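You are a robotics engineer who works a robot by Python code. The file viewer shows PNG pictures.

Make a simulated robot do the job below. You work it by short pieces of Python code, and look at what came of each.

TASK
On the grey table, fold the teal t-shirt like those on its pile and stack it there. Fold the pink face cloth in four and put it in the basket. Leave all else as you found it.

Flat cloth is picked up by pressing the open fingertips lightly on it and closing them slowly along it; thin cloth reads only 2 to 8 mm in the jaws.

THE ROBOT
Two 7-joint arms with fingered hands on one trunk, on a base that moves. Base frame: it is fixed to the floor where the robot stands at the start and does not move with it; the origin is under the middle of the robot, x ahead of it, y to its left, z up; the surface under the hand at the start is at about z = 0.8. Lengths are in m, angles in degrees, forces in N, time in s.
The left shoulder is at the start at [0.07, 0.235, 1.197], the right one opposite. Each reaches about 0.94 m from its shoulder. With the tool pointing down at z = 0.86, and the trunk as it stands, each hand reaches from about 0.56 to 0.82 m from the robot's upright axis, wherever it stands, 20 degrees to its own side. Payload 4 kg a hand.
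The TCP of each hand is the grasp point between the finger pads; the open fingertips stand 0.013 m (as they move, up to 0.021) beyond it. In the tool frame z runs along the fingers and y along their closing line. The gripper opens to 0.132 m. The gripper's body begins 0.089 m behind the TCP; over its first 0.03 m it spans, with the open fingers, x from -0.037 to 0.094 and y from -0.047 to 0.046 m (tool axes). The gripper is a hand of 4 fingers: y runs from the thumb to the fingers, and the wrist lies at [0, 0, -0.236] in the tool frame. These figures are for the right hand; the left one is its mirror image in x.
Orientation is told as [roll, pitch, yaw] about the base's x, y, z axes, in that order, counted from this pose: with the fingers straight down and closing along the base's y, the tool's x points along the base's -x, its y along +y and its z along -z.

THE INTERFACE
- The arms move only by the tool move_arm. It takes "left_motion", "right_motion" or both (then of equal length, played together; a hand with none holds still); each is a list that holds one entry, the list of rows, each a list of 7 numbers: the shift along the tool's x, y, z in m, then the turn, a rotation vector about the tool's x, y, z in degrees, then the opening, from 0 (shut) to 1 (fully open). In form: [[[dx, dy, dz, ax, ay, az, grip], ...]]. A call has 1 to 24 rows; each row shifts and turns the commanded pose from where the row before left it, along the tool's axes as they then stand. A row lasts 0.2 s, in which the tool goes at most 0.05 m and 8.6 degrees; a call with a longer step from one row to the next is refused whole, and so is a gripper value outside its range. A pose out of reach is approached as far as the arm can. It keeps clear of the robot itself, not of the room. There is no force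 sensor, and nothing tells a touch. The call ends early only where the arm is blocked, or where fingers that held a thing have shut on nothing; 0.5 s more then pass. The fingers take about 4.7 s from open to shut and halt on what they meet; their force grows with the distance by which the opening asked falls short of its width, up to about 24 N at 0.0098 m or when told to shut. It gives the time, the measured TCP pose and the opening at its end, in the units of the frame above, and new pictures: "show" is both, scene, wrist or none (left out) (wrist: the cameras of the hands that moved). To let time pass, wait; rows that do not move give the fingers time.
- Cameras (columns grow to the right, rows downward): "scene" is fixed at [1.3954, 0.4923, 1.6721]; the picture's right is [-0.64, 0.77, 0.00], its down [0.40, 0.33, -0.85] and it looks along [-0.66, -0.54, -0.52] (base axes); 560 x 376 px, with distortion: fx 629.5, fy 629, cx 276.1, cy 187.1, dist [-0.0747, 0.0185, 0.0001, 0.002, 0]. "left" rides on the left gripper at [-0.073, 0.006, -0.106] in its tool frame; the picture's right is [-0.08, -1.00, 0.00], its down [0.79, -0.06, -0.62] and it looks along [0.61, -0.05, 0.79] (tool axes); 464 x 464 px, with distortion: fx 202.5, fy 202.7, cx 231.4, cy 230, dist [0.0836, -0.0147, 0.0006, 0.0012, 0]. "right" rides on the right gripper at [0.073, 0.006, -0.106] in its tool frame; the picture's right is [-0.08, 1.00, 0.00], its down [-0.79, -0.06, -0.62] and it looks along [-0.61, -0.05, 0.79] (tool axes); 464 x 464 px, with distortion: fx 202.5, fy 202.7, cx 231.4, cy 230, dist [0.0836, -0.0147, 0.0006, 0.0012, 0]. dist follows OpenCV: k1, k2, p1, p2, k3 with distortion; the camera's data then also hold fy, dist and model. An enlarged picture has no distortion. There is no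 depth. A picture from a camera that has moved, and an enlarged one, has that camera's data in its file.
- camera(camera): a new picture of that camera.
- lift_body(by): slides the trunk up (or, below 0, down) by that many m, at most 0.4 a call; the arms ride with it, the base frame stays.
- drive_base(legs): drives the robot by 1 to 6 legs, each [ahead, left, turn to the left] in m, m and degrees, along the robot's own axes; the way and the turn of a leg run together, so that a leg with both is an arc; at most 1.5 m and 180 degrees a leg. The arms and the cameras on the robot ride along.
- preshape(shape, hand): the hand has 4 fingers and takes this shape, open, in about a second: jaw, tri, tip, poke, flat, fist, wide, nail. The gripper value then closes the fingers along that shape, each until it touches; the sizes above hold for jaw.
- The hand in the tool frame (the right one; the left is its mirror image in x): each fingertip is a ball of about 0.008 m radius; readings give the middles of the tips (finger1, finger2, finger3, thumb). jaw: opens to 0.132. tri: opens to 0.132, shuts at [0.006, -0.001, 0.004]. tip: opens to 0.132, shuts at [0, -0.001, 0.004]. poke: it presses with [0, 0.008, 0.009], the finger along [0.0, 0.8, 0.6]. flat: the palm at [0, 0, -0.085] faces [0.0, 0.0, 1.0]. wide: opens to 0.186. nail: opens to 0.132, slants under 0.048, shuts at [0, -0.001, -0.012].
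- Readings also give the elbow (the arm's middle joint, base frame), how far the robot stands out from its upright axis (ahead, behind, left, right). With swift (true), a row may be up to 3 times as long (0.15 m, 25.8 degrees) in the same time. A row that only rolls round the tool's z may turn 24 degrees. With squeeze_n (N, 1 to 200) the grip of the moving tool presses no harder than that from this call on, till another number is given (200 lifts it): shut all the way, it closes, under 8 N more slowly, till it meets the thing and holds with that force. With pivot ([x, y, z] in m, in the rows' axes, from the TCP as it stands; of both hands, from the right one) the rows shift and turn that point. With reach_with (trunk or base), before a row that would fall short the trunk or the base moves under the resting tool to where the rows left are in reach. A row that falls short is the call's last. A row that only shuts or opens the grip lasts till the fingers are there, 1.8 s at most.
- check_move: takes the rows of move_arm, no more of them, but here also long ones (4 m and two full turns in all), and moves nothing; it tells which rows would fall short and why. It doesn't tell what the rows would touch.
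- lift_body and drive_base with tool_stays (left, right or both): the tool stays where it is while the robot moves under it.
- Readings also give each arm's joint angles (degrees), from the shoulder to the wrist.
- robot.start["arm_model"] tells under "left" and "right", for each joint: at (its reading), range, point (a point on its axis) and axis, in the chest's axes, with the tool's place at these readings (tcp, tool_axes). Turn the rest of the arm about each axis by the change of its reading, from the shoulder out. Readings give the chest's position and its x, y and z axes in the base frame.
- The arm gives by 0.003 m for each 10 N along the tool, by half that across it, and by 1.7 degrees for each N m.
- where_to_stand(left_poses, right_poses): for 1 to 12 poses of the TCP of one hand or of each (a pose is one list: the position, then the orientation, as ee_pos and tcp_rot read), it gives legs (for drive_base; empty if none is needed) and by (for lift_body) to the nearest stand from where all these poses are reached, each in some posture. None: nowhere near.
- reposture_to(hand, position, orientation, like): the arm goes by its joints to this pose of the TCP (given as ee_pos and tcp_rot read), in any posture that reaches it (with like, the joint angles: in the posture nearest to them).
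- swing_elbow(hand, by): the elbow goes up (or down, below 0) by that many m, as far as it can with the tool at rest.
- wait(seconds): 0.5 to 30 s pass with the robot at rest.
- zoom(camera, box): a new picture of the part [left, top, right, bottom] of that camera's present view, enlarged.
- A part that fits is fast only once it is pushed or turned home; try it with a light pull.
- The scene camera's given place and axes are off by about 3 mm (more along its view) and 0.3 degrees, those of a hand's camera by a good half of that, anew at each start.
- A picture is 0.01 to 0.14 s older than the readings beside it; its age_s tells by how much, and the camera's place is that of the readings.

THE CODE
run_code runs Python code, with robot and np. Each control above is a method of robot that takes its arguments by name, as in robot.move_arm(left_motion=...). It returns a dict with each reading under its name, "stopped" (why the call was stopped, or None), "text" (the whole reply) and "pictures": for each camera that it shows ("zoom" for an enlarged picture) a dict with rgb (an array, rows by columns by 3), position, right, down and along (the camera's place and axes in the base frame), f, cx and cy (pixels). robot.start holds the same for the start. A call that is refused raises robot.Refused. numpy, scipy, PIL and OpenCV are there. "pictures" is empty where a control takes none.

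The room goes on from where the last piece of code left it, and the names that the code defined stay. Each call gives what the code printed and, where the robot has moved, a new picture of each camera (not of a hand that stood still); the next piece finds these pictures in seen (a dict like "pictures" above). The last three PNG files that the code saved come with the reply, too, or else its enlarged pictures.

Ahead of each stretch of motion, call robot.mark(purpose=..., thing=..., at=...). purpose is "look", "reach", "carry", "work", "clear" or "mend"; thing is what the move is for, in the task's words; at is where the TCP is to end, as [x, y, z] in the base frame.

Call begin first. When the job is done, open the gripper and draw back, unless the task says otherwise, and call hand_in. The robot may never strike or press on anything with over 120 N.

Request:
begin()

```text
The code runs in /workdir/runs/start0.
clock: 0.0
left_ee_pos: [0.479, -0.0955, 0.9643]
left_tcp_rot: [0.1, -0.4, 0.0]
left_gripper_width: 0.1318
left_shape: jaw
left_fingertips: [[-0.0232, 0.0743, 0.0052], [-0.0002, 0.075, 0.0056], [0.0231, 0.0736, 0.005], [0.0003, -0.0756, 0.0043]]
left_joint angles: [117.2, -5.1, -109.1, 88.1, -69.3, 27.2, -86.3]
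left_elbow: [0.3799, 0.1751, 1.3451]
right_ee_pos: [0.4114, -0.5354, 0.9762]
right_tcp_rot: [-0.2, -0.4, -0.3]
right_gripper_width: 0.132
right_shape: jaw
right_fingertips: [[0.0227, 0.0742, 0.0049], [-0.0001, 0.0736, 0.0042], [-0.0227, 0.0743, 0.005], [-0.0001, -0.0755, 0.004]]
right_joint angles: [-7.7, 119.2, -2.8, 106.6, -69.9, 23.9, 22.7]
right_elbow: [0.1239, -0.5391, 1.3601]
trunk travel left (down, up): [-0.677, 0.263]
robot x, y, heading: [-0.0009, 0.0054, -0.1]
stands out: [0.58, 0.29, 0.3, 0.62]
chest position: [0.0038, -0.0028, 1.1971]
chest axes: [[1.0, -0.0001, -0.003], [0.0001, 1.0, 0.0023], [0.003, -0.0023, 1.0]]
at 0 s; pictures: scene, right, left
```

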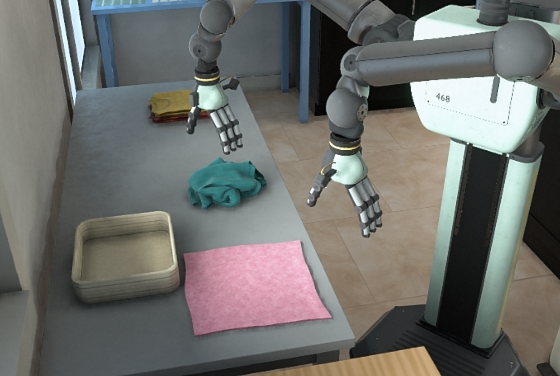

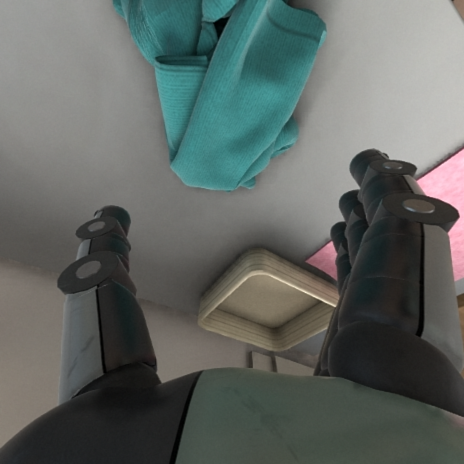

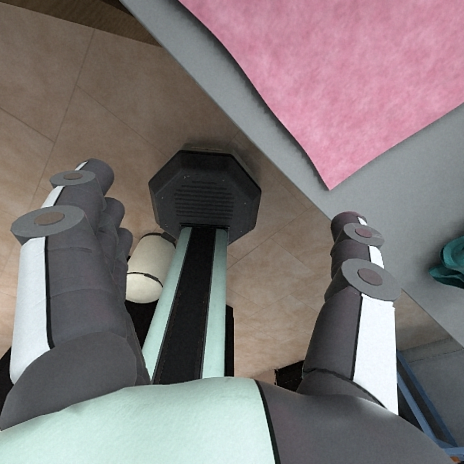

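```python
from PIL import Image
import cv2, json
print(robot.start.keys())
for k,v in robot.start['pictures'].items():
    print(k,{a:b for a,b in v.items() if a!='rgb'})
print(robot.start['arm_model'])
z1=robot.zoom(camera='scene',box=[130,70,230,140])
z2=robot.zoom(camera='scene',box=[170,140,290,220])
z3=robot.zoom(camera='scene',box=[50,190,360,376])
for i,z in enumerate([z1,z2,z3]):
    p=z['pictures']['zoom']; print({a:b for a,b in p.items() if a!='rgb'},p['rgb'].shape)
    Image.fromarray(p['rgb']).save(f'z{i}.png')
```

```text
dict_keys(['stopped', 'text', 'clock', 'left_ee_pos', 'left_tcp_rot', 'left_gripper_width', 'left_shape', 'left_fingertips', 'left_joint angles', 'left_elbow', 'right_ee_pos', 'right_tcp_rot', 'right_gripper_width', 'right_shape', 'right_fingertips', 'right_joint angles', 'right_elbow', 'trunk travel left (down, up)', 'robot x, y, heading', 'stands out', 'chest position', 'chest axes', 'pictures', 'arm_model'])
scene {'position': array([1.3954, 0.4923, 1.6721]), 'right': array([-0.6373,  0.7706,  0.    ]), 'down': array([ 0.3998,  0.3306, -0.8549]), 'along': array([-0.6588, -0.5448, -0.5188]), 'f': 629.5, 'cx': 276.1, 'cy': 187.1, 'fy': 629.0, 'dist': array([-0.0747,  0.0185,  0.0001,  0.002 ,  0.    ]), 'model': 'radial', 'age_s': 0.057}
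right {'position': array([ 0.3378, -0.5294,  1.0825]), 'right': array([ 0.0839,  0.9964, -0.0035]), 'down': array([ 0.7806, -0.0635,  0.6217]), 'along': array([ 0.6193, -0.0549, -0.7832]), 'f': 202.5, 'cx': 231.4, 'cy': 230.0, 'fy': 202.7, 'dist': array([ 0.0836, -0.0147,  0.0006,  0.0012,  0.    ]), 'model': 'radial', 'age_s': 0.045}
left {'position': array([ 0.551 , -0.0899,  1.0709]), 'right': array([ 7.700e-02, -9.971e-01, -4.000e-04]), 'down': array([-0.7897, -0.0613,  0.6105]), 'along': array([-0.6086, -0.0466, -0.7921]), 'f': 202.5, 'cx': 231.4, 'cy': 230.0, 'fy': 202.7, 'dist': array([ 0.0836, -0.0147,  0.0006,  0.0012,  0.    ]), 'model': 'radial', 'age_s': 0.023}
{'left': {'at': [117.24, -5.05, -109.09, 88.12, -69.26, 27.19, -86.29], 'range': [[-66.0, 170.0], [-23.0, 147.0], [-147.0, 147.0], [2.0, 144.0], [-84.0, 84.0], [-115.0, 115.0], [-172.0, 172.0]], 'point': [[0.0664, 0.165, 0.0001], [0.0664, 0.2382, -0.0001], [0.1585, 0.2292, 0.0478], [0.3759, 0.1784, 0.1491], [0.4332, -0.0879, 0.0766], [0.4699, -0.0904, 0.0073], [0.4707, -0.0905, -0.0477]], 'axis': [[0.0, -1.0, 0.0023], [-0.4604, 0.002, 0.8877], [-0.8843, 0.0871, -0.4588], [0.4607, 0.324, -0.8263], [-0.8813, 0.0561, -0.4693], [0.0643, 0.9979, -0.0015], [-0.0139, 0.0024, 0.9999]], 'slides': [False, False, False, False, False, False, False], 'tcp': [0.4732, -0.091, -0.229], 'tool_axes': [[-0.9999, -0.0004, -0.0139], [-0.0004, 1.0, -0.0024], [0.0139, -0.0024, -0.9999]]}, 'right': {'at': [-7.69, 119.2, -2.76, 106.61, -69.94, 23.93, 22.69], 'range': [[-66.0, 170.0], [-23.0, 147.0], [-147.0, 147.0], [2.0, 144.0], [-84.0, 84.0], [-115.0, 115.0], [-172.0, 172.0]], 'point': [[0.0664, -0.1595, 0.0008], [0.0664, -0.2328, 0.001], [0.073, -0.3236, 0.0516], [0.1194, -0.5364, 0.1643], [0.3895, -0.4994, 0.0922], [0.4024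, -0.5294, 0.0208], [0.4031, -0.5298, -0.0342]], 'axis': [[0.0, -1.0, 0.0023], [-0.9914, 0.0003, 0.1308], [0.0638, -0.8718, 0.4856], [0.1619, 0.4892, 0.857], [0.3426, -0.8423, 0.4161], [0.9248, 0.3804, 0.0085], [0.0122, -0.0074, -0.9999]], 'slides': [False, False, False, False, False, False, False], 'tcp': [0.4053, -0.5311, -0.2155], 'tool_axes': [[-0.9999, 0.0058, -0.0122], [0.0059, 1.0, -0.0073], [0.0122, -0.0074, -0.9999]]}}
{'position': array([1.3954, 0.4923, 1.6721]), 'right': array([-0.6373,  0.7706,  0.    ]), 'down': array([ 0.3998,  0.3306, -0.8549]), 'along': array([-0.6588, -0.5448, -0.5188]), 'f': 3334.2, 'cx': 792.3, 'cy': 625.2, 'age_s': 0.057} (375, 560, 3)
{'position': array([1.3954, 0.4923, 1.6721]), 'right': array([-0.6373,  0.7706,  0.    ]), 'down': array([ 0.3998,  0.3306, -0.8549]), 'along': array([-0.6588, -0.5448, -0.5188]), 'f': 2928.4, 'cx': 495.1, 'cy': 220.8, 'age_s': 0.057} (375, 560, 3)
{'position': array([1.3954, 0.4923, 1.6721]), 'right': array([-0.6373,  0.7706,  0.    ]), 'down': array([ 0.3998,  0.3306, -0.8549]), 'along': array([-0.6588, -0.5448, -0.5188]), 'f': 1119.8, 'cx': 409.8, 'cy': 27.3, 'age_s': 0.057} (375, 560, 3)
at 0 s; pictures: z0.png, z1.png, z2.png
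```

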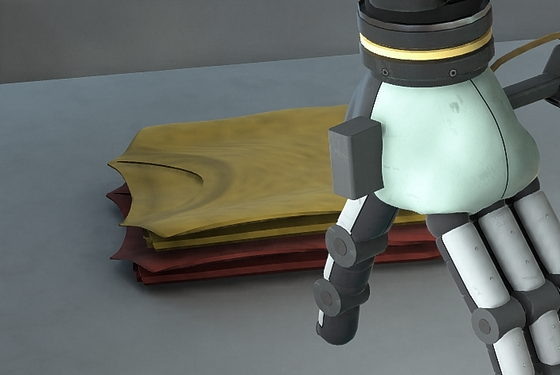

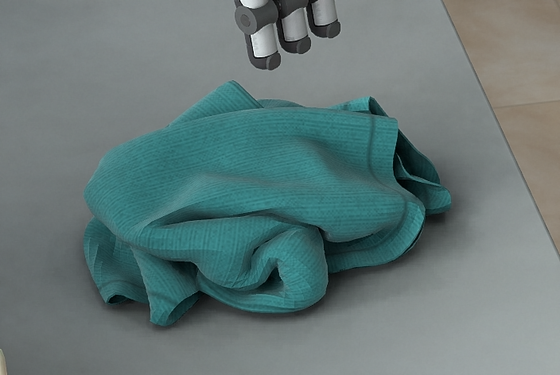

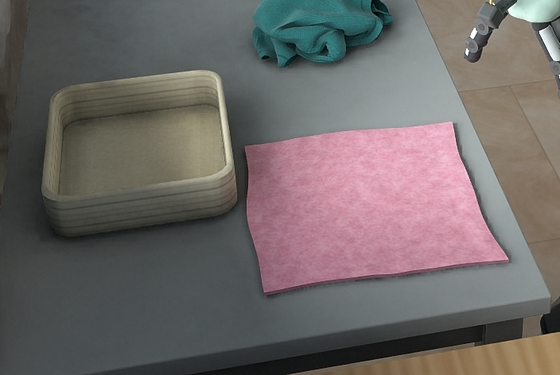

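```python
from scipy.spatial.transform import Rotation as Rot
def Kd(p):
    K=np.array([[p['f'],0,p['cx']],[0,p.get('fy',p['f']),p['cy']],[0,0,1.]])
    d=np.array(p.get('dist',np.zeros(5)),float)
    R=np.array([p['right'],p['down'],p['along']],float)
    return K,d,R,np.array(p['position'],float)
def ray(p,u,v):
    K,d,R,C=Kd(p)
    n=cv2.undistortPointsIter(np.array([[[u,v]]],float),K,d,None,None,(3,50,1e-9))[0,0]
    r=R.T@np.array([n[0],n[1],1.]); return C,r/np.linalg.norm(r)
def onz(p,u,v,z=0.8):
    C,r=ray(p,u,v); return C+r*(z-C[2])/r[2]
def proj(p,P):
    K,d,R,C=Kd(p); P=np.atleast_2d(np.array(P,float)); Q=(P-C)@R.T
    x=Q[:,0]/Q[:,2];y=Q[:,1]/Q[:,2];r2=x*x+y*y
    k=1+d[0]*r2+d[1]*r2*r2
    xd=x*k+2*d[2]*x*y+d[3]*(r2+2*x*x); yd=y*k+d[2]*(r2+2*y*y)+2*d[3]*x*y
    uv=np.stack([K[0,0]*xd+K[0,2],K[1,1]*yd+K[1,2]],1)
    uv[(Q[:,2]<=0.01)|(r2>4)]=-1e4
    return uv
def tri(obs):
    A=np.zeros((3,3));b=np.zeros(3);rs=[]
    for p,u,v in obs:
        C,r=ray(p,u,v);M=np.eye(3)-np.outer(r,r);A+=M;b+=M@C;rs.append((C,M))
    P=np.linalg.solve(A,b); return P,[round(float(np.linalg.norm(M@(P-C))),4) for C,M in rs]
def top(p,x0,x1,y0,y1,z=0.8,res=0.002,grid=0.1):
    # picture: up = +x, left = +y
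    xs=np.arange(x1,x0,-res); ys=np.arange(y1,y0,-res)
    X,Y=np.meshgrid(xs,ys,indexing='ij')
    uv=proj(p,np.stack([X.ravel(),Y.ravel(),np.full(X.size,z)],1)).astype(np.float32)
    im=cv2.remap(np.ascontiguousarray(p['rgb']),uv[:,0].reshape(X.shape),uv[:,1].reshape(X.shape),cv2.INTER_CUBIC)
    if grid:
        ov=im.copy()
        for x in np.arange(np.ceil(x0/grid)*grid,x1,grid):
            r=int(round((x1-x)/res)); cv2.line(ov,(0,r),(im.shape[1],r),(255,255,0),1); cv2.putText(im,f'{x:.2f}',(0,r-2),0,0.4,(255,255,255),1);cv2.putText(ov,f'{x:.2f}',(0,r-2),0,0.4,(255,255,255),1)
        for y in np.arange(np.ceil(y0/grid)*grid,y1,grid):
            c=int(round((y1-y)/res)); cv2.line(ov,(c,0),(c,im.shape[0]),(255,255,0),1); cv2.putText(im,f'{y:.2f}',(c+2,10),0,0.4,(255,255,255),1);cv2.putText(ov,f'{y:.2f}',(c+2,10),0,0.4,(255,255,255),1)
        im=cv2.addWeighted(im,0.7,ov,0.3,0)
    return im
def save(im,n): Image.fromarray(im).save(n)
S0=robot.start['pictures']
save(top(S0['scene'],-0.4,1.3,-1.5,0.4,res=0.002),'t.png')
save(cv2.resize(S0['scene']['rgb'],None,fx=2,fy=2,interpolation=cv2.INTER_CUBIC),'s.png')
save(cv2.resize(S0['left']['rgb'],None,fx=2,fy=2,interpolation=cv2.INTER_CUBIC),'l.png')
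print(tri([(S0['scene'],300.5,240),(S0['left'],329,191)]))
```

```text
(array([ 0.41456469, -0.24746681,  0.78042642]), [0.004, 0.004])
at 0 s; pictures: t.png, s.png, l.png
```

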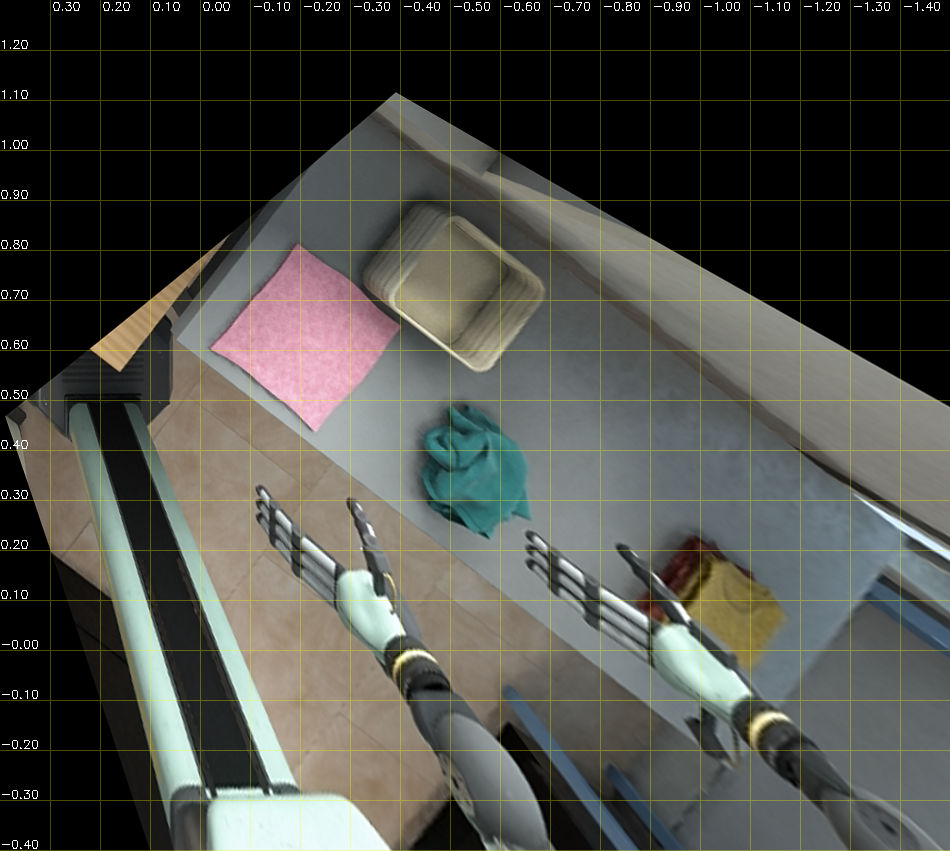

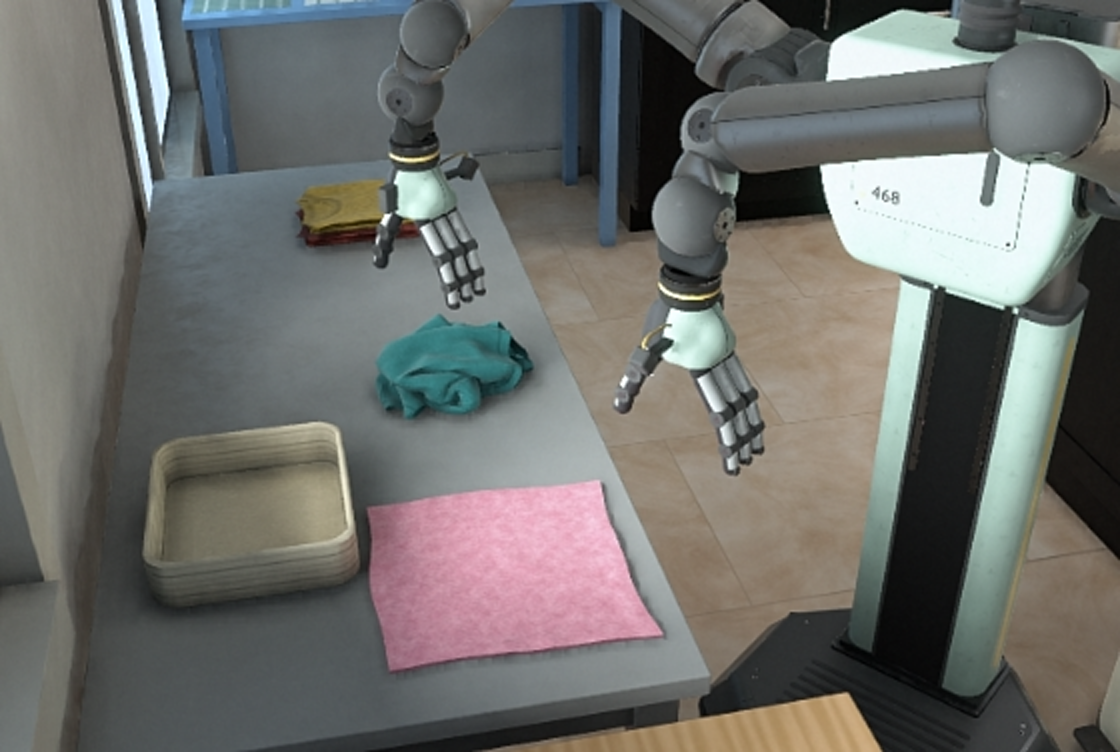

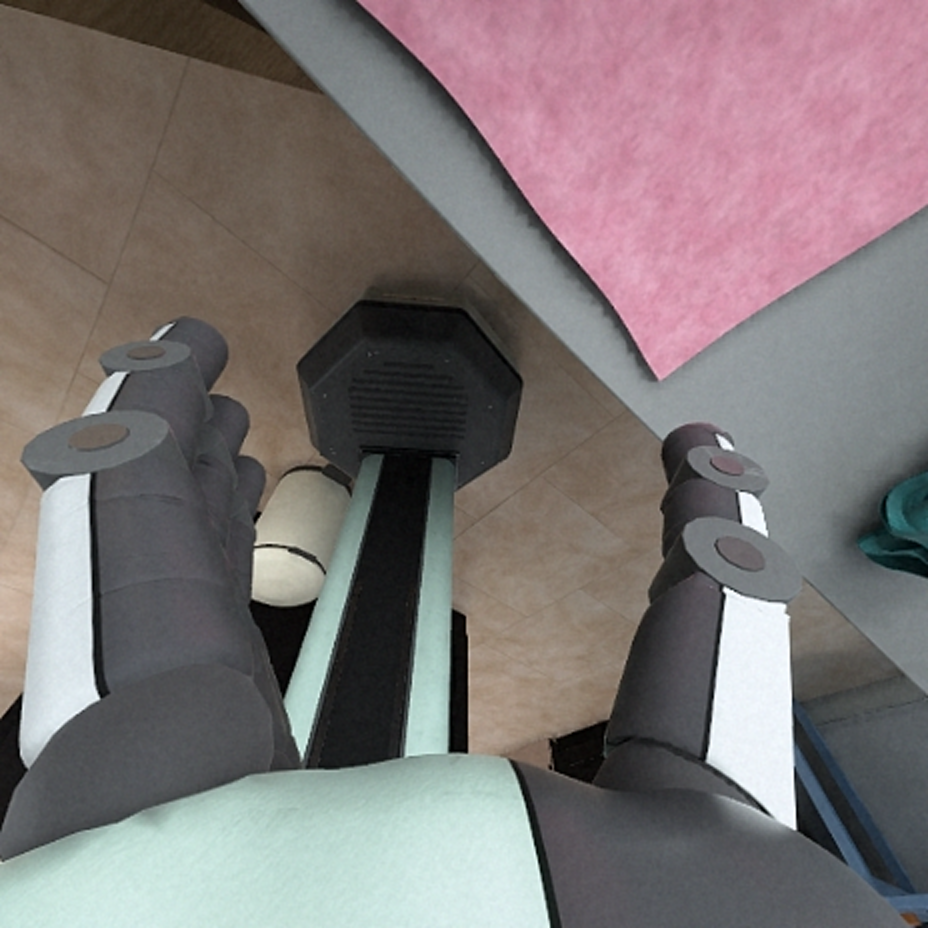

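```python
def Z(cam,box):
    return robot.zoom(camera=cam,box=list(box))['pictures']['zoom']
a=Z('scene',[260,215,350,275]); b=Z('left',[280,130,400,250]); c=Z('right',[90,0,350,260])
save(a['rgb'],'a.png');save(b['rgb'],'b.png');save(c['rgb'],'c.png')
```

```text
at 0 s; pictures: a.png, b.png, c.png
```

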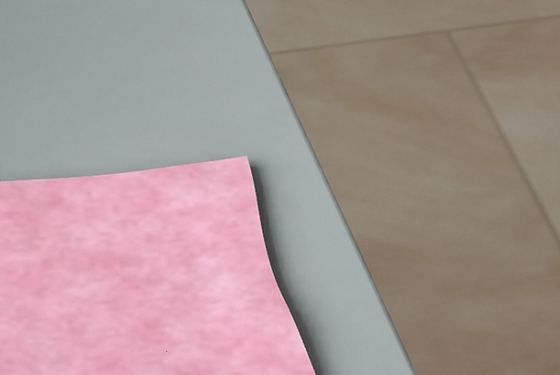

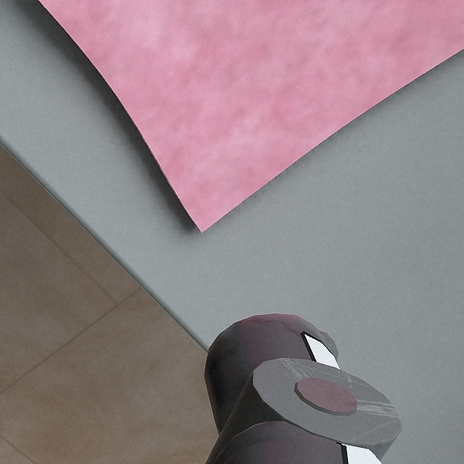

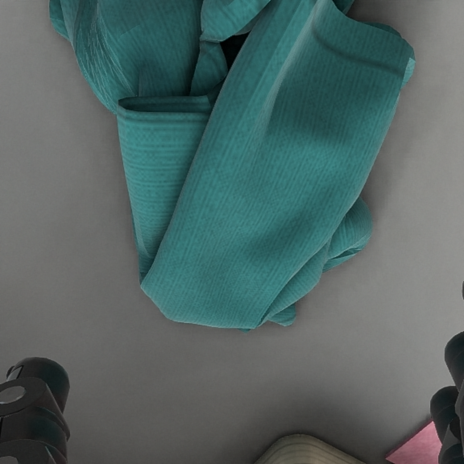

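```python
print(tri([(a,247.5,156.5),(b,202,233)]))
# table edge as intersection of two planes
def plane(p,q1,q2):
    C,r1=ray(p,*q1);_,r2=ray(p,*q2);n=np.cross(r1,r2);n/=np.linalg.norm(n);return n,n@C
for z in (0.77,0.78,0.79,0.80):
    e1=[onz(a,243,0,z),onz(a,414,374,z)]; e2=[onz(b,0,142,z),onz(b,206,348,z)]
    sc=S0['scene']; e3=[onz(sc,354,338,z),onz(sc,241,86,z)]
    d=e3[1]-e3[0]; d/=np.linalg.norm(d); n=np.array([-d[1],d[0],0])
    print(z,np.degrees(np.arctan2(n[1],n[0])),[round(float(e@n),4) for e in e1+e2+e3])
save(top(S0['right'],0.1,0.9,-0.9,0.0,z=0.78,res=0.001),'t.png')
save(top(S0['left'],0.1,0.9,-0.6,0.3,z=0.78,res=0.001),'t2.png')
save(top(S0['scene'],0.1,0.9,-0.9,0.0,z=0.78,res=0.001),'t3.png')
```

```text
(array([ 0.4153821 , -0.24883737,  0.78012603]), [0.0039, 0.0039])
0.77 -38.08427641254061 [0.449, 0.4478, 0.4518, 0.4533, 0.4498, 0.4498]
0.78 -38.08427641254061 [0.4528, 0.4517, 0.453, 0.4545, 0.4536, 0.4536]
0.79 -38.0842764125406 [0.4566, 0.4555, 0.4543, 0.4557, 0.4574, 0.4574]
0.8 -38.084276412540596 [0.4605, 0.4594, 0.4555, 0.4569, 0.4612, 0.4612]
at 0 s; pictures: t.png, t2.png, t3.png
```

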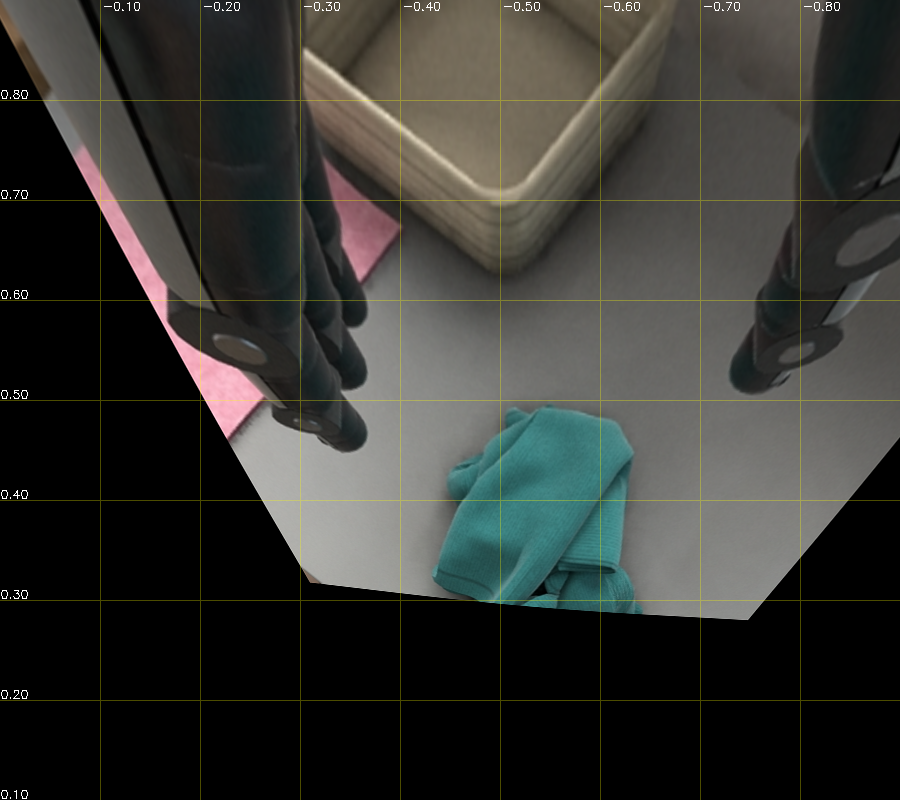

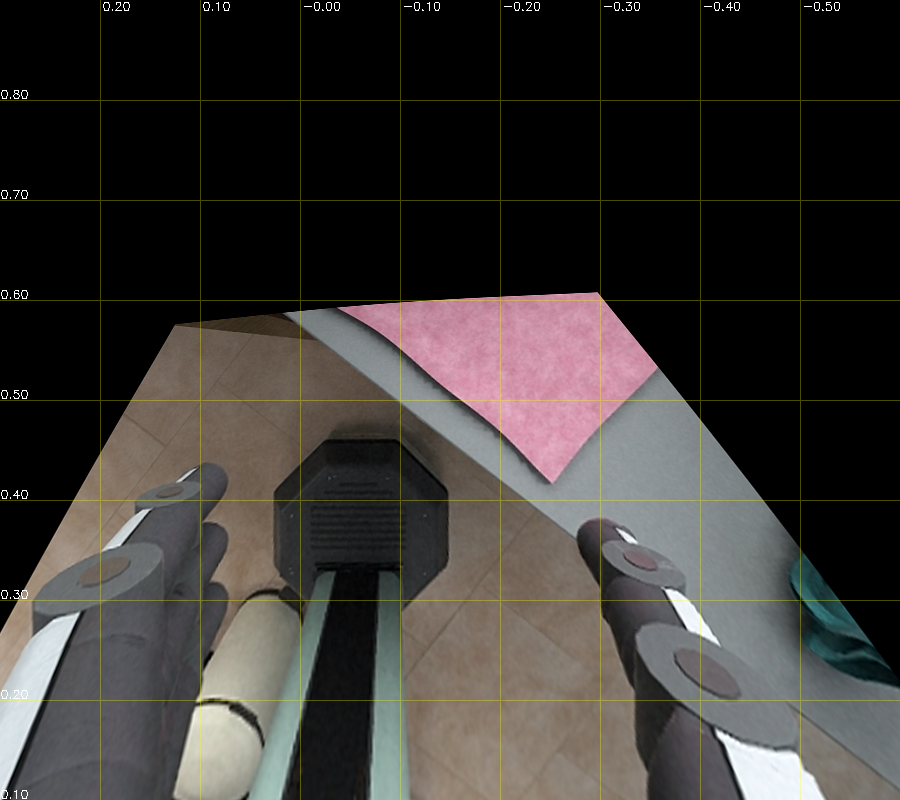

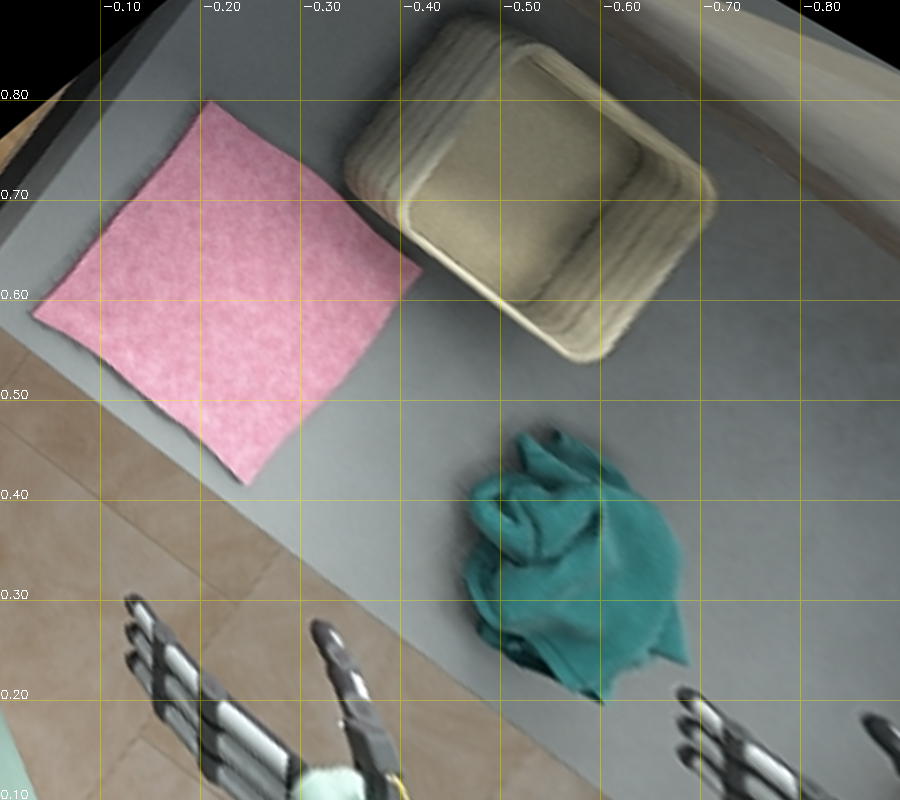

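```python
from scipy.optimize import least_squares
TH=np.radians(-38.08)
Nn=np.array([np.cos(TH),np.sin(TH),0]);Ll=np.array([-np.sin(TH),np.cos(TH),0]);Zz=np.array([0,0,1.])
RT=np.stack([Nn,Ll,Zz],1)
def W(u,v,z): return RT@np.array([u,v,z],float)
def T(P): return RT.T@np.array(P,float)
R0=np.diag([-1.,1,-1])
def rpy2R(r): return Rot.from_euler('xyz',r,degrees=True).as_matrix()@R0
def R2rpy(R): return Rot.from_matrix(R@R0.T).as_euler('xyz',degrees=True)
AM=robot.start['arm_model']
def fk(h,q):
    m=AM[h];R=np.eye(3);t=np.zeros(3);pts=[]
    for i in range(7):
        ax=np.array(m['axis'][i]);ax=ax/np.linalg.norm(ax);p=np.array(m['point'][i])
        pts.append(R@p+t)
        Ri=cv2.Rodrigues(ax*np.radians(q[i]-m['at'][i]))[0]
        t=R@(p-Ri@p)+t;R=R@Ri
    return R@np.array(m['tcp'])+t,R@np.array(m['tool_axes']).T,pts
def ik(h,p,Rt,q0,w=0.0):
    rg=np.array(AM[h]['range']);q0=np.clip(q0,rg[:,0]+2.1,rg[:,1]-2.1)
    def f(q):
        P,R,_=fk(h,q);return np.r_[P-p,0.2*cv2.Rodrigues(R@Rt.T)[0].ravel(),w*(q-q0)]
    s=least_squares(f,q0,bounds=(rg[:,0]+2,rg[:,1]-2),max_nfev=40)
    return s.x,np.linalg.norm(s.fun[:6])
print(fk('left',AM['left']['at'])[1].round(2), rpy2R([0,0,0]))
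qR=np.array(AM['right']['at']);qL=np.array(AM['left']['at'])
for dz in (0,0.15):
  for y in (0.0,-0.2):
    for x in (0.35,0.45,0.55,0.65,0.75,0.85):
        q,e=ik('right',np.array([x,y,0.82-1.197-dz]),rpy2R([0,0,0]),qR,1e-5)
        print(dz,y,x,q.round(0),round(e,3),fk('right',q)[2][3].round(2))
def topT(p,u0,u1,v0,v1,z=0.8,res=0.002,grid=0.1):
    q=dict(p)
    for k in ('position','right','down','along'): q[k]=T(p[k])
    return top(q,u0,u1,v0,v1,z,res,grid)
save(topT(S0['scene'],0.3,1.2,-1.2,0.6,res=0.0018),'t.png')
save(topT(S0['scene'],-1.2,0.8,-2,0.6,z=0,res=0.003,grid=0.2),'t2.png')
save(topT(S0['left'],-1.2,0.8,-2,1.0,z=0,res=0.003,grid=0.2),'t3.png')
```

```text
[[-1.   -0.    0.01]
 [-0.    1.   -0.  ]
 [-0.01 -0.   -1.  ]] [[-1.  0.  0.]
 [ 0.  1.  0.]
 [ 0.  0. -1.]]
0 0.0 0.35 [-64. 145.  48. 137. -36.  -4.  92.] 0.107 [ 0.34 -0.41  0.11]
0 0.0 0.45 [-64. 145.  48. 126. -35.   0.  85.] 0.115 [ 0.34 -0.41  0.11]
0 0.0 0.55 [-64. 145.  47. 116. -32.   3.  78.] 0.137 [ 0.34 -0.41  0.11]
0 0.0 0.65 [-64. 145.  45. 108. -28.   5.  72.] 0.171 [ 0.34 -0.41  0.11]
0 0.0 0.75 [-64. 145.  44. 101. -23.   6.  68.] 0.217 [ 0.34 -0.41  0.11]
0 0.0 0.85 [-64. 145.  43.  95. -20.   6.  65.] 0.272 [ 0.34 -0.41  0.11]
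0 -0.2 0.35 [-62. 145.  39. 136. -50.  -6.  88.] 0.0 [ 0.34 -0.42  0.12]
0 -0.2 0.45 [-64. 145.  42. 119. -50.   4.  76.] 0.008 [ 0.34 -0.41  0.11]
0 -0.2 0.55 [-64. 145.  40. 105. -44.  10.  67.] 0.038 [ 0.34 -0.42  0.11]
0 -0.2 0.65 [-64. 145.  38.  96. -36.  13.  61.] 0.08 [ 0.34 -0.42  0.11]
0 -0.2 0.75 [-64. 145.  36.  89. -28.  13.  58.] 0.133 [ 0.34 -0.42  0.11]
0 -0.2 0.85 [-64. 145.  35.  84. -22.  12.  57.] 0.194 [ 0.34 -0.42  0.11]
0.15 0.0 0.35 [ 60.  13. -96. 100. -82. -31.  86.] 0.0 [ 0.36 -0.28 -0.17]
0.15 0.0 0.45 [-64. 145.  29. 126. -17.  -6.  74.] 0.198 [ 0.34 -0.42  0.11]
0.15 0.0 0.55 [-64. 145.  31. 118. -17.  -2.  72.] 0.219 [ 0.34 -0.42  0.11]
0.15 0.0 0.65 [-64. 145.  32. 111. -16.  -0.  69.] 0.252 [ 0.34 -0.42  0.11]
0.15 0.0 0.75 [-64. 145.  33. 105. -15.   1.  67.] 0.296 [ 0.34 -0.42  0.11]
0.15 0.0 0.85 [-64. 145.  34.  99. -13.   2.  65.] 0.348 [ 0.34 -0.42  0.11]
0.15 -0.2 0.35 [ 45.  47. -77. 115. -82. -35.  62.] 0.0 [ 0.26 -0.46 -0.18]
0.15 -0.2 0.45 [ 51.  40. -74.  96. -82. -30.  49.] 0.0 [ 0.29 -0.43 -0.17]
0.15 -0.2 0.55 [-64. 145.  20. 110. -17.   1.  64.] 0.125 [ 0.34 -0.42  0.1 ]
0.15 -0.2 0.65 [-64. 145.  22. 102. -16.   4.  62.] 0.165 [ 0.34 -0.42  0.1 ]
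0.15 -0.2 0.75 [-64. 145.  23.  96. -15.   5.  60.] 0.215 [ 0.34 -0.42  0.1 ]
0.15 -0.2 0.85 [-64. 145.  25.  91. -13.   6.  59.] 0.274 [ 0.34 -0.42  0.1 ]
at 0 s; pictures: t.png, t2.png, t3.png
```

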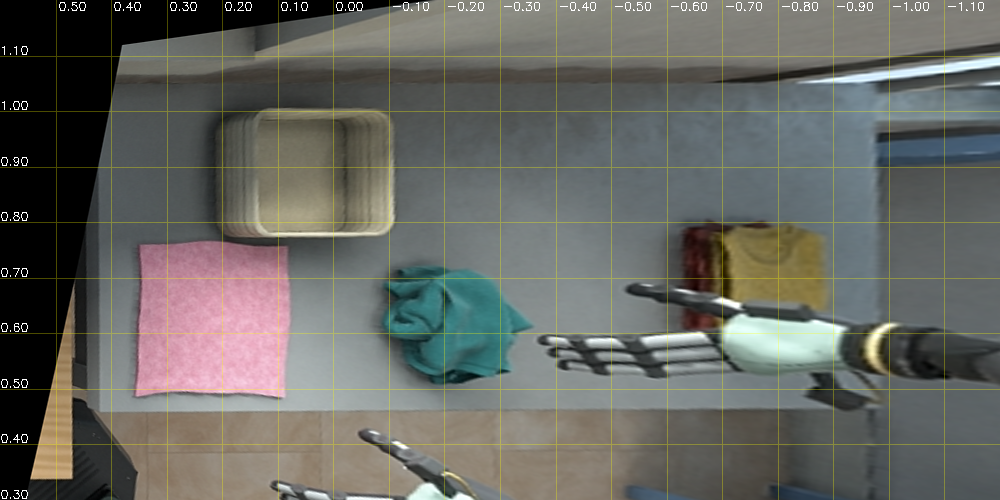

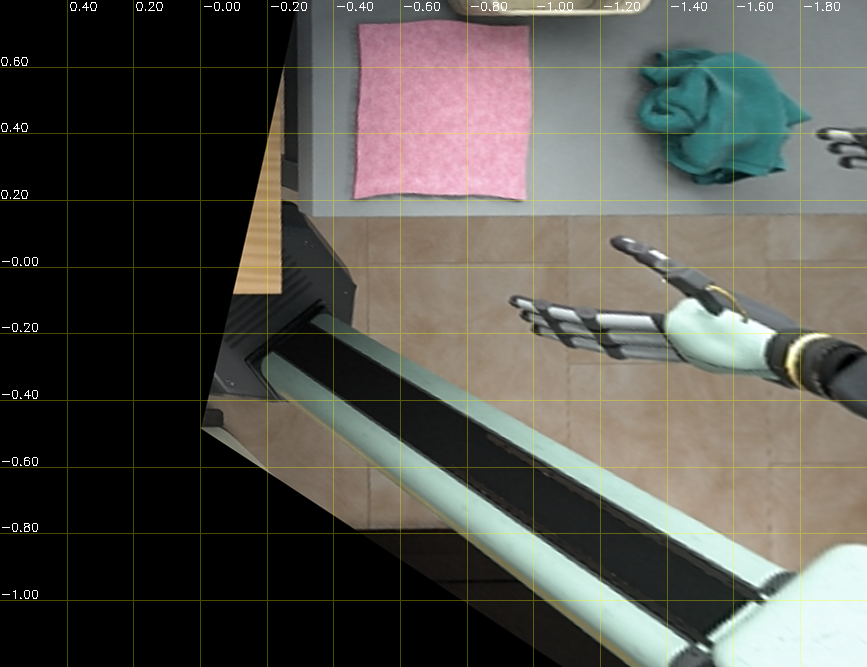

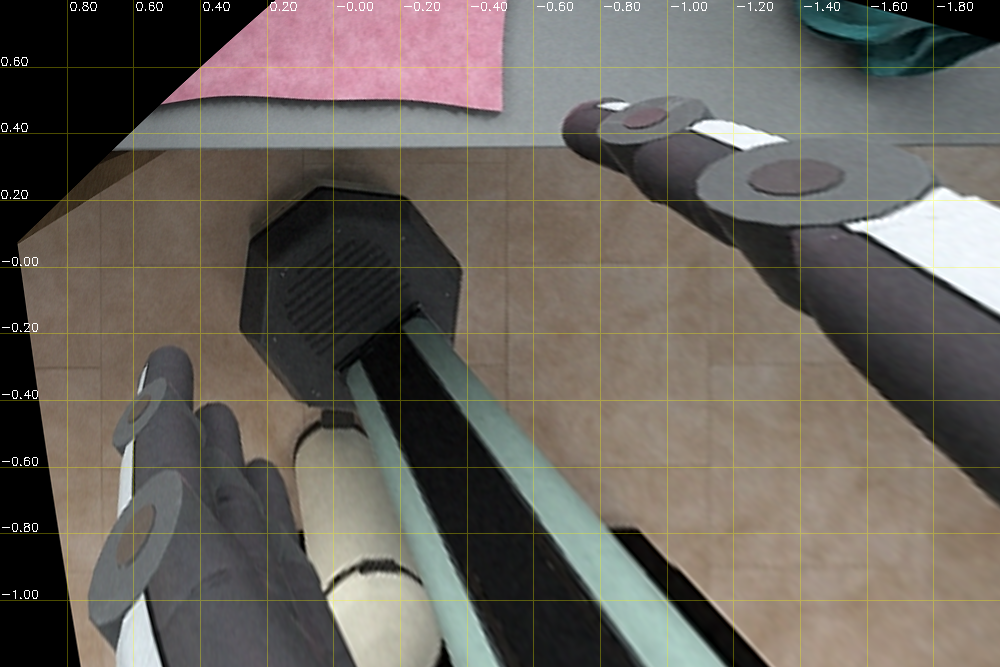

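```python
import time
def rod(ax,a):
    K=np.array([[0,-ax[2],ax[1]],[ax[2],0,-ax[0]],[-ax[1],ax[0],0]]);return np.eye(3)+np.sin(a)*K+(1-np.cos(a))*K@K
def fkJ(h,q):
    m=AM[h];R=np.eye(3);t=np.zeros(3);pts=[];axs=[]
    for i in range(7):
        ax=np.array(m['axis'][i]);ax=ax/np.linalg.norm(ax);p=np.array(m['point'][i])
        pts.append(R@p+t);axs.append(R@ax)
        Ri=rod(ax,np.radians(q[i]-m['at'][i]))
        t=R@(p-Ri@p)+t;R=R@Ri
    P=R@np.array(m['tcp'])+t;pts=np.array(pts);axs=np.array(axs)
    J=np.vstack([np.cross(axs,P-pts).T,0.2*axs.T])
    return P,R@np.array(m['tool_axes']).T,pts,J
def ik(h,p,Rt,q0,it=60,cen=0.0):
    rg=np.array(AM[h]['range']);lo=rg[:,0]+2;hi=rg[:,1]-2;q=np.clip(np.array(q0,float),lo,hi)
    mid=rg.mean(1);sp=(rg[:,1]-rg[:,0])/2
    for k in range(it):
        P,R,pts,J=fkJ(h,q);e=np.r_[p-P,0.2*cv2.Rodrigues(Rt@R.T)[0].ravel()]
        if np.linalg.norm(e)<3e-4 and (cen==0 or k>it//2):break
        act=np.ones(7,bool)
        g=-cen*((q-mid)/sp)**5 if k<it//2 else np.zeros(7)
        for _ in range(3):
            Ja=J*act;Pi=Ja.T@np.linalg.inv(Ja@Ja.T+1e-4*np.eye(6))
            dq=np.degrees(Pi@e)+(np.eye(7)-Pi@Ja)@(g*act)
            bad=((q+dq<lo)&(q<=lo+1e-6))|((q+dq>hi)&(q>=hi-1e-6))
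            if not (bad&act).any():break
            act&=~bad
        dq*=min(1,15/max(1e-9,abs(dq).max()));q=np.clip(q+dq,lo,hi)
    return q,np.linalg.norm(e)
t=time.time()
seedR=[np.array([50,45,-75,100,-70,-30,50.]),np.array([110,10,-110,90,-70,27,80.]),qR]
for dz in (0,0.1,0.2,0.26):
  for y in (0.1,-0.1,-0.3):
    s=''
    for x in (0.3,0.4,0.5,0.6,0.7,0.8):
        best=None
        for sd in seedR:
            q,e=ik('right',np.array([x,y,0.82-1.197-dz]),rpy2R([0,0,0]),sd,cen=10)
            if e<0.002: best=q;break
        s+=f' x{x}:'+(str(best.round(0).astype(int)).replace('  ',' ') if best is not None else '---')
    print(dz,y,s)
print(time.time()-t)
```

```text
0 0.1  x0.3:[ 99 -10 -109 111 -67  1 120] x0.4:[ 98  -7 -111  96 -67  6 103] x0.5:[ 96  -8 -112  75 -69  12  84] x0.6:[ 92 -21 -122  37 -71  27  62] x0.7:--- x0.8:---
0 -0.1  x0.3:[ 100  23 -116 138 -68 -10 111] x0.4:[ 100  26 -114 121 -68  -3  92] x0.5:[ 98  23 -114 100 -69  4  76] x0.6:[ 95  15 -113  73 -70  11  59] x0.7:[ 92  -8 -140  29 -62  44  47] x0.8:---
0 -0.3  x0.3:[ 82 73 -98 142 -82 -13 68] x0.4:[ 95  63 -110 124 -76  -6  60] x0.5:[ 97  52 -112 103 -73  1  51] x0.6:[ 95  38 -112  76 -73  8  39] x0.7:[ 91  13 -127  29 -71  32  21] x0.8:---
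0.1 0.1  x0.3:[ 80 -10 -113 101 -71 -13 110] x0.4:[ 81  -7 -110  85 -70  -7  92] x0.5:[ 78  -9 -106  61 -72  -4  72] x0.6:[ 55 -20 -25 25 -54 -78 -6] x0.7:--- x0.8:---
0.1 -0.1  x0.3:[ 80  25 -117 126 -69 -25  99] x0.4:[ 81  26 -112 111 -68 -16  83] x0.5:[ 81  22 -108  90 -69  -8  67] x0.6:[ 79  13 -103  60 -72  -2  48] x0.7:--- x0.8:---
0.1 -0.3  x0.3:[ 58 70 -91 130 -72 -28 56] x0.4:[ 70 61 -97 114 -71 -19 51] x0.5:[ 76  50 -100  93 -70 -10  43] x0.6:[ 77 36 -99 65 -71 -2 30] x0.7:[ 79  7 -145  18 -52  46  34] x0.8:---
0.2 0.1  x0.3:[ 59  -6 -107  84 -73 -30  90] x0.4:[ 59 -6 -98 67 -72 -27 71] x0.5:[ 56 -13 -82 37 -71 -31 42] x0.6:--- x0.7:--- x0.8:---
0.2 -0.1  x0.3:[ 57  29 -105 110 -69 -38  78] x0.4:[ 60  27 -100  95 -68 -28  66] x0.5:[ 62 20 -95 74 -68 -21 51] x0.6:[ 62  6 -85 36 -68 -18 26] x0.7:--- x0.8:---
0.2 -0.3  x0.3:[ 37 64 -82 115 -59 -35 39] x0.4:[ 49 55 -86 99 -63 -26 37] x0.5:[ 58 44 -88 79 -65 -18 30] x0.6:[ 62 28 -86 45 -66 -11 14] x0.7:--- x0.8:---
0.26 0.1  x0.3:[ 40 -3 -91 72 -71 -47 67] x0.4:[ 44 -7 -83 54 -67 -42 49] x0.5:[ 42 -16 -52 27 -48 -56  3] x0.6:--- x0.7:--- x0.8:---
0.26 -0.1  x0.3:[ 40 30 -92 99 -65 -45 59] x0.4:[ 47 25 -90 84 -65 -35 50] x0.5:[ 51 17 -85 61 -64 -28 36] x0.6:[ 48 -1 -40 22 -49 -51 -18] x0.7:--- x0.8:---
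0.26 -0.3  x0.3:[ 29 59 -79 104 -50 -36 29] x0.4:[ 41 50 -81 89 -57 -28 27] x0.5:[ 49 39 -82 67 -60 -20 20] x0.6:[ 58 16 -86 21 -59 -5  2] x0.7:--- x0.8:---
1.4901585578918457
at 0 s; pictures: none, as the robot has not moved
```

```python
ST={}
def upd(r):
    global ST
    ST={k:v for k,v in r.items() if k not in('pictures','text')}
    if r.get('stopped'): print('STOPPED',r['stopped'])
    return r
def show():
    for h in('left','right'):
        R=RT.T@rpy2R(ST[h+'_tcp_rot'])
        print(h,'T',T(ST[h+'_ee_pos']).round(4),'rpyT',R2rpy(R).round(1),'w',ST[h+'_gripper_width'],'q',ST[h+'_joint angles'])
    b=ST['robot x, y, heading'];print('base T',T([b[0],b[1],0]).round(3),round(b[2]+38.08,1),'chest',ST['chest position'],'t',ST['clock'])
def goto_base(u,v,hd=0,**kw):
    b=ST['robot x, y, heading'];th=np.radians(b[2]);dth=np.radians(hd-38.08-b[2])
    D=W(u,v,0)[:2]-np.array(b[:2]);a=-(th+dth/2)
    d=np.array([[np.cos(a),-np.sin(a)],[np.sin(a),np.cos(a)]])@D/np.sinc(dth/2/np.pi)
    return upd(robot.drive_base(legs=[[float(d[0]),float(d[1]),float(np.degrees(dth))]],**kw))
upd(robot.start)
robot.mark(purpose='reach',thing='teal t-shirt',at=W(0.63,-0.37,1.06).tolist())
upd(robot.lift_body(by=0.1))
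r=goto_base(0.15,-0.27)
show();print(r['text'])
```

```text
left T [ 0.6315 -0.3787  1.0638] rpyT [ 0.2 -0.4 -0.6] w 0.1318 q [117.1, -5.0, -109.1, 88.1, -69.3, 27.2, -86.4]
right T [ 0.5582 -0.8178  1.0757] rpyT [-0.1 -0.3 -1. ] w 0.132 q [-7.7, 119.0, -2.7, 106.6, -70.0, 23.9, 22.7]
base T [ 0.155 -0.277  0.   ] -0.5 chest [-0.0497, -0.3182, 1.2973] t 4.7
clock: 4.7
left_ee_pos: [0.2635, -0.6876, 1.0638]
left_tcp_rot: [0.2, -0.4, -38.7]
left_gripper_width: 0.1318
left_shape: jaw
left_fingertips: [[-0.0232, 0.0743, 0.0052], [-0.0002, 0.075, 0.0056], [0.0231, 0.0736, 0.005], [0.0003, -0.0756, 0.0043]]
left_joint angles: [117.1, -5.0, -109.1, 88.1, -69.3, 27.2, -86.4]
left_elbow: [0.3559, -0.4139, 1.4449]
right_ee_pos: [-0.065, -0.988, 1.0757]
right_tcp_rot: [-0.1, -0.3, -39.1]
right_gripper_width: 0.132
right_shape: jaw
right_fingertips: [[0.0227, 0.0742, 0.0049], [-0.0001, 0.0736, 0.0042], [-0.0227, 0.0743, 0.005], [-0.0001, -0.0755, 0.004]]
right_joint angles: [-7.7, 119.0, -2.7, 106.6, -70.0, 23.9, 22.7]
right_elbow: [-0.2918, -0.8109, 1.459]
trunk travel left (down, up): [-0.777, 0.163]
robot x, y, heading: [-0.0488, -0.3143, -38.6]
stands out: [0.58, 0.29, 0.29, 0.62]
chest position: [-0.0497, -0.3182, 1.2973]
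chest axes: [[0.7799, -0.6259, -0.003], [0.6259, 0.7799, 0.0028], [0.0006, -0.0041, 1.0]]
at 5 s; pictures: scene, right, left
```

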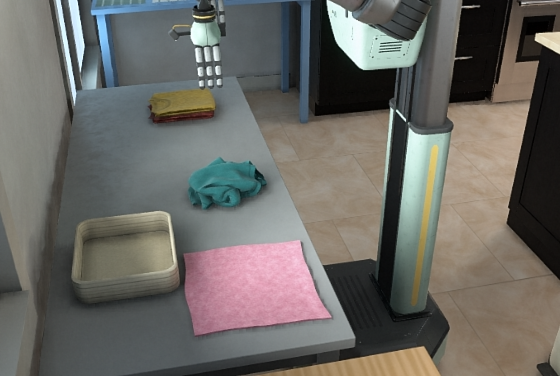

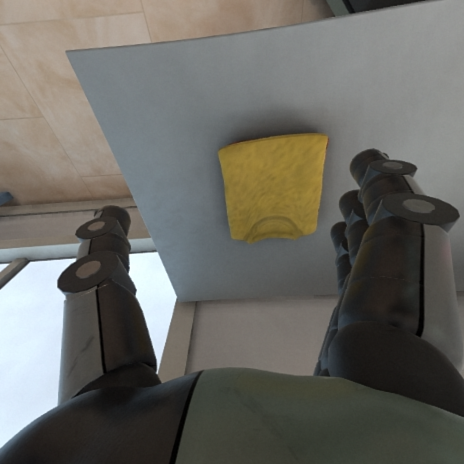

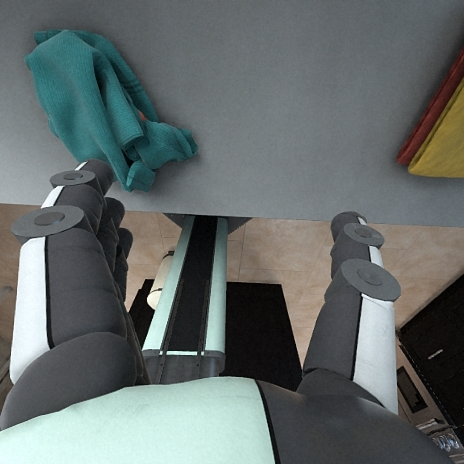

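```python
S1=dict(seen)
pa=Z('scene',[140,80,225,130]); pb=Z('right',[205,115,345,255]); pc=Z('left',[374,70,464,190])
for n,p in zip('abc',(pa,pb,pc)): save(cv2.resize(p['rgb'],None,fx=1.7,fy=1.7,interpolation=cv2.INTER_CUBIC),n+'.png')
```

```text
at 5 s; pictures: a.png, b.png, c.png
```

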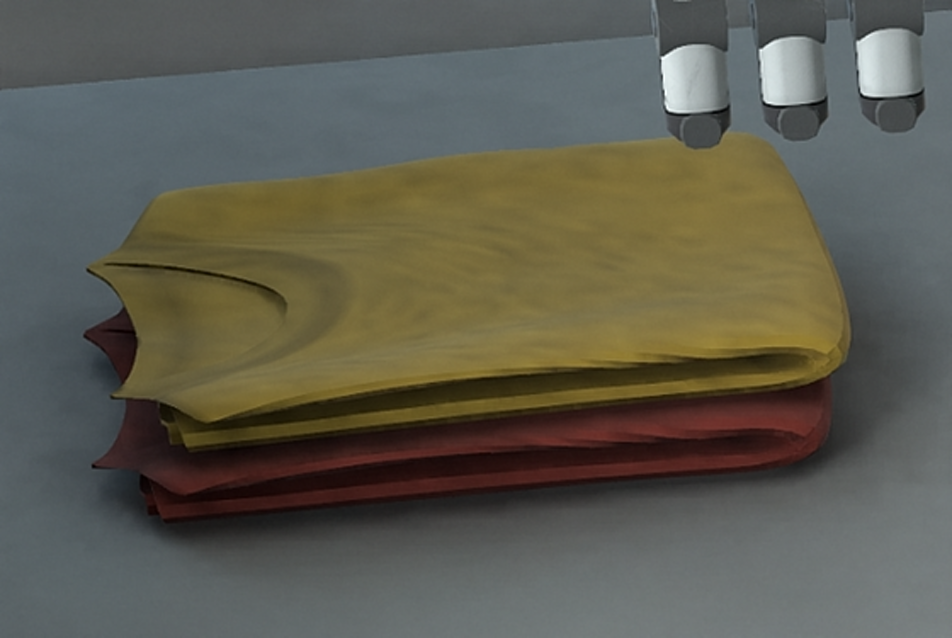

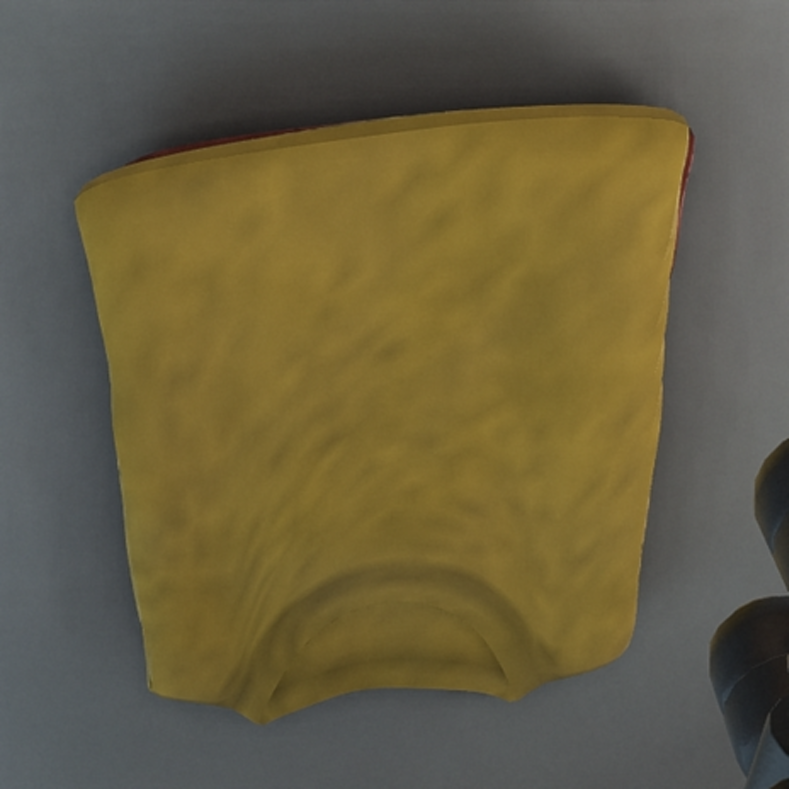

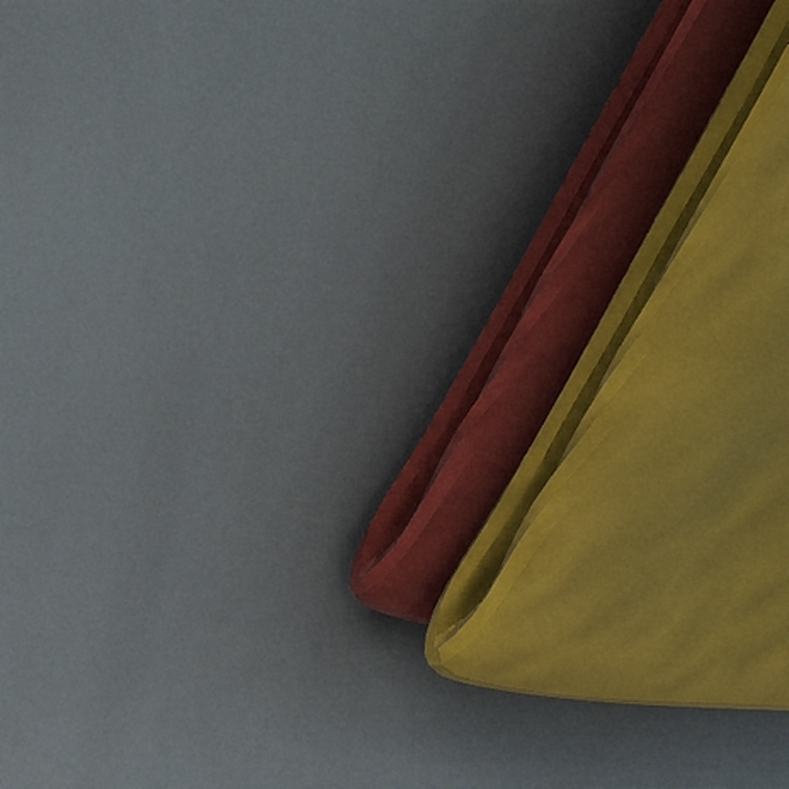

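```python
sa=Z('scene',[180,150,275,215]); sb=Z('left',[15,15,210,210]); sc_=Z('left',[95,100,205,200])
for n,p in zip('abc',(sa,sb,sc_)): save(cv2.resize(p['rgb'],None,fx=2,fy=2,interpolation=cv2.INTER_CUBIC),n+'.png')
```

```text
at 5 s; pictures: a.png, b.png, c.png
```

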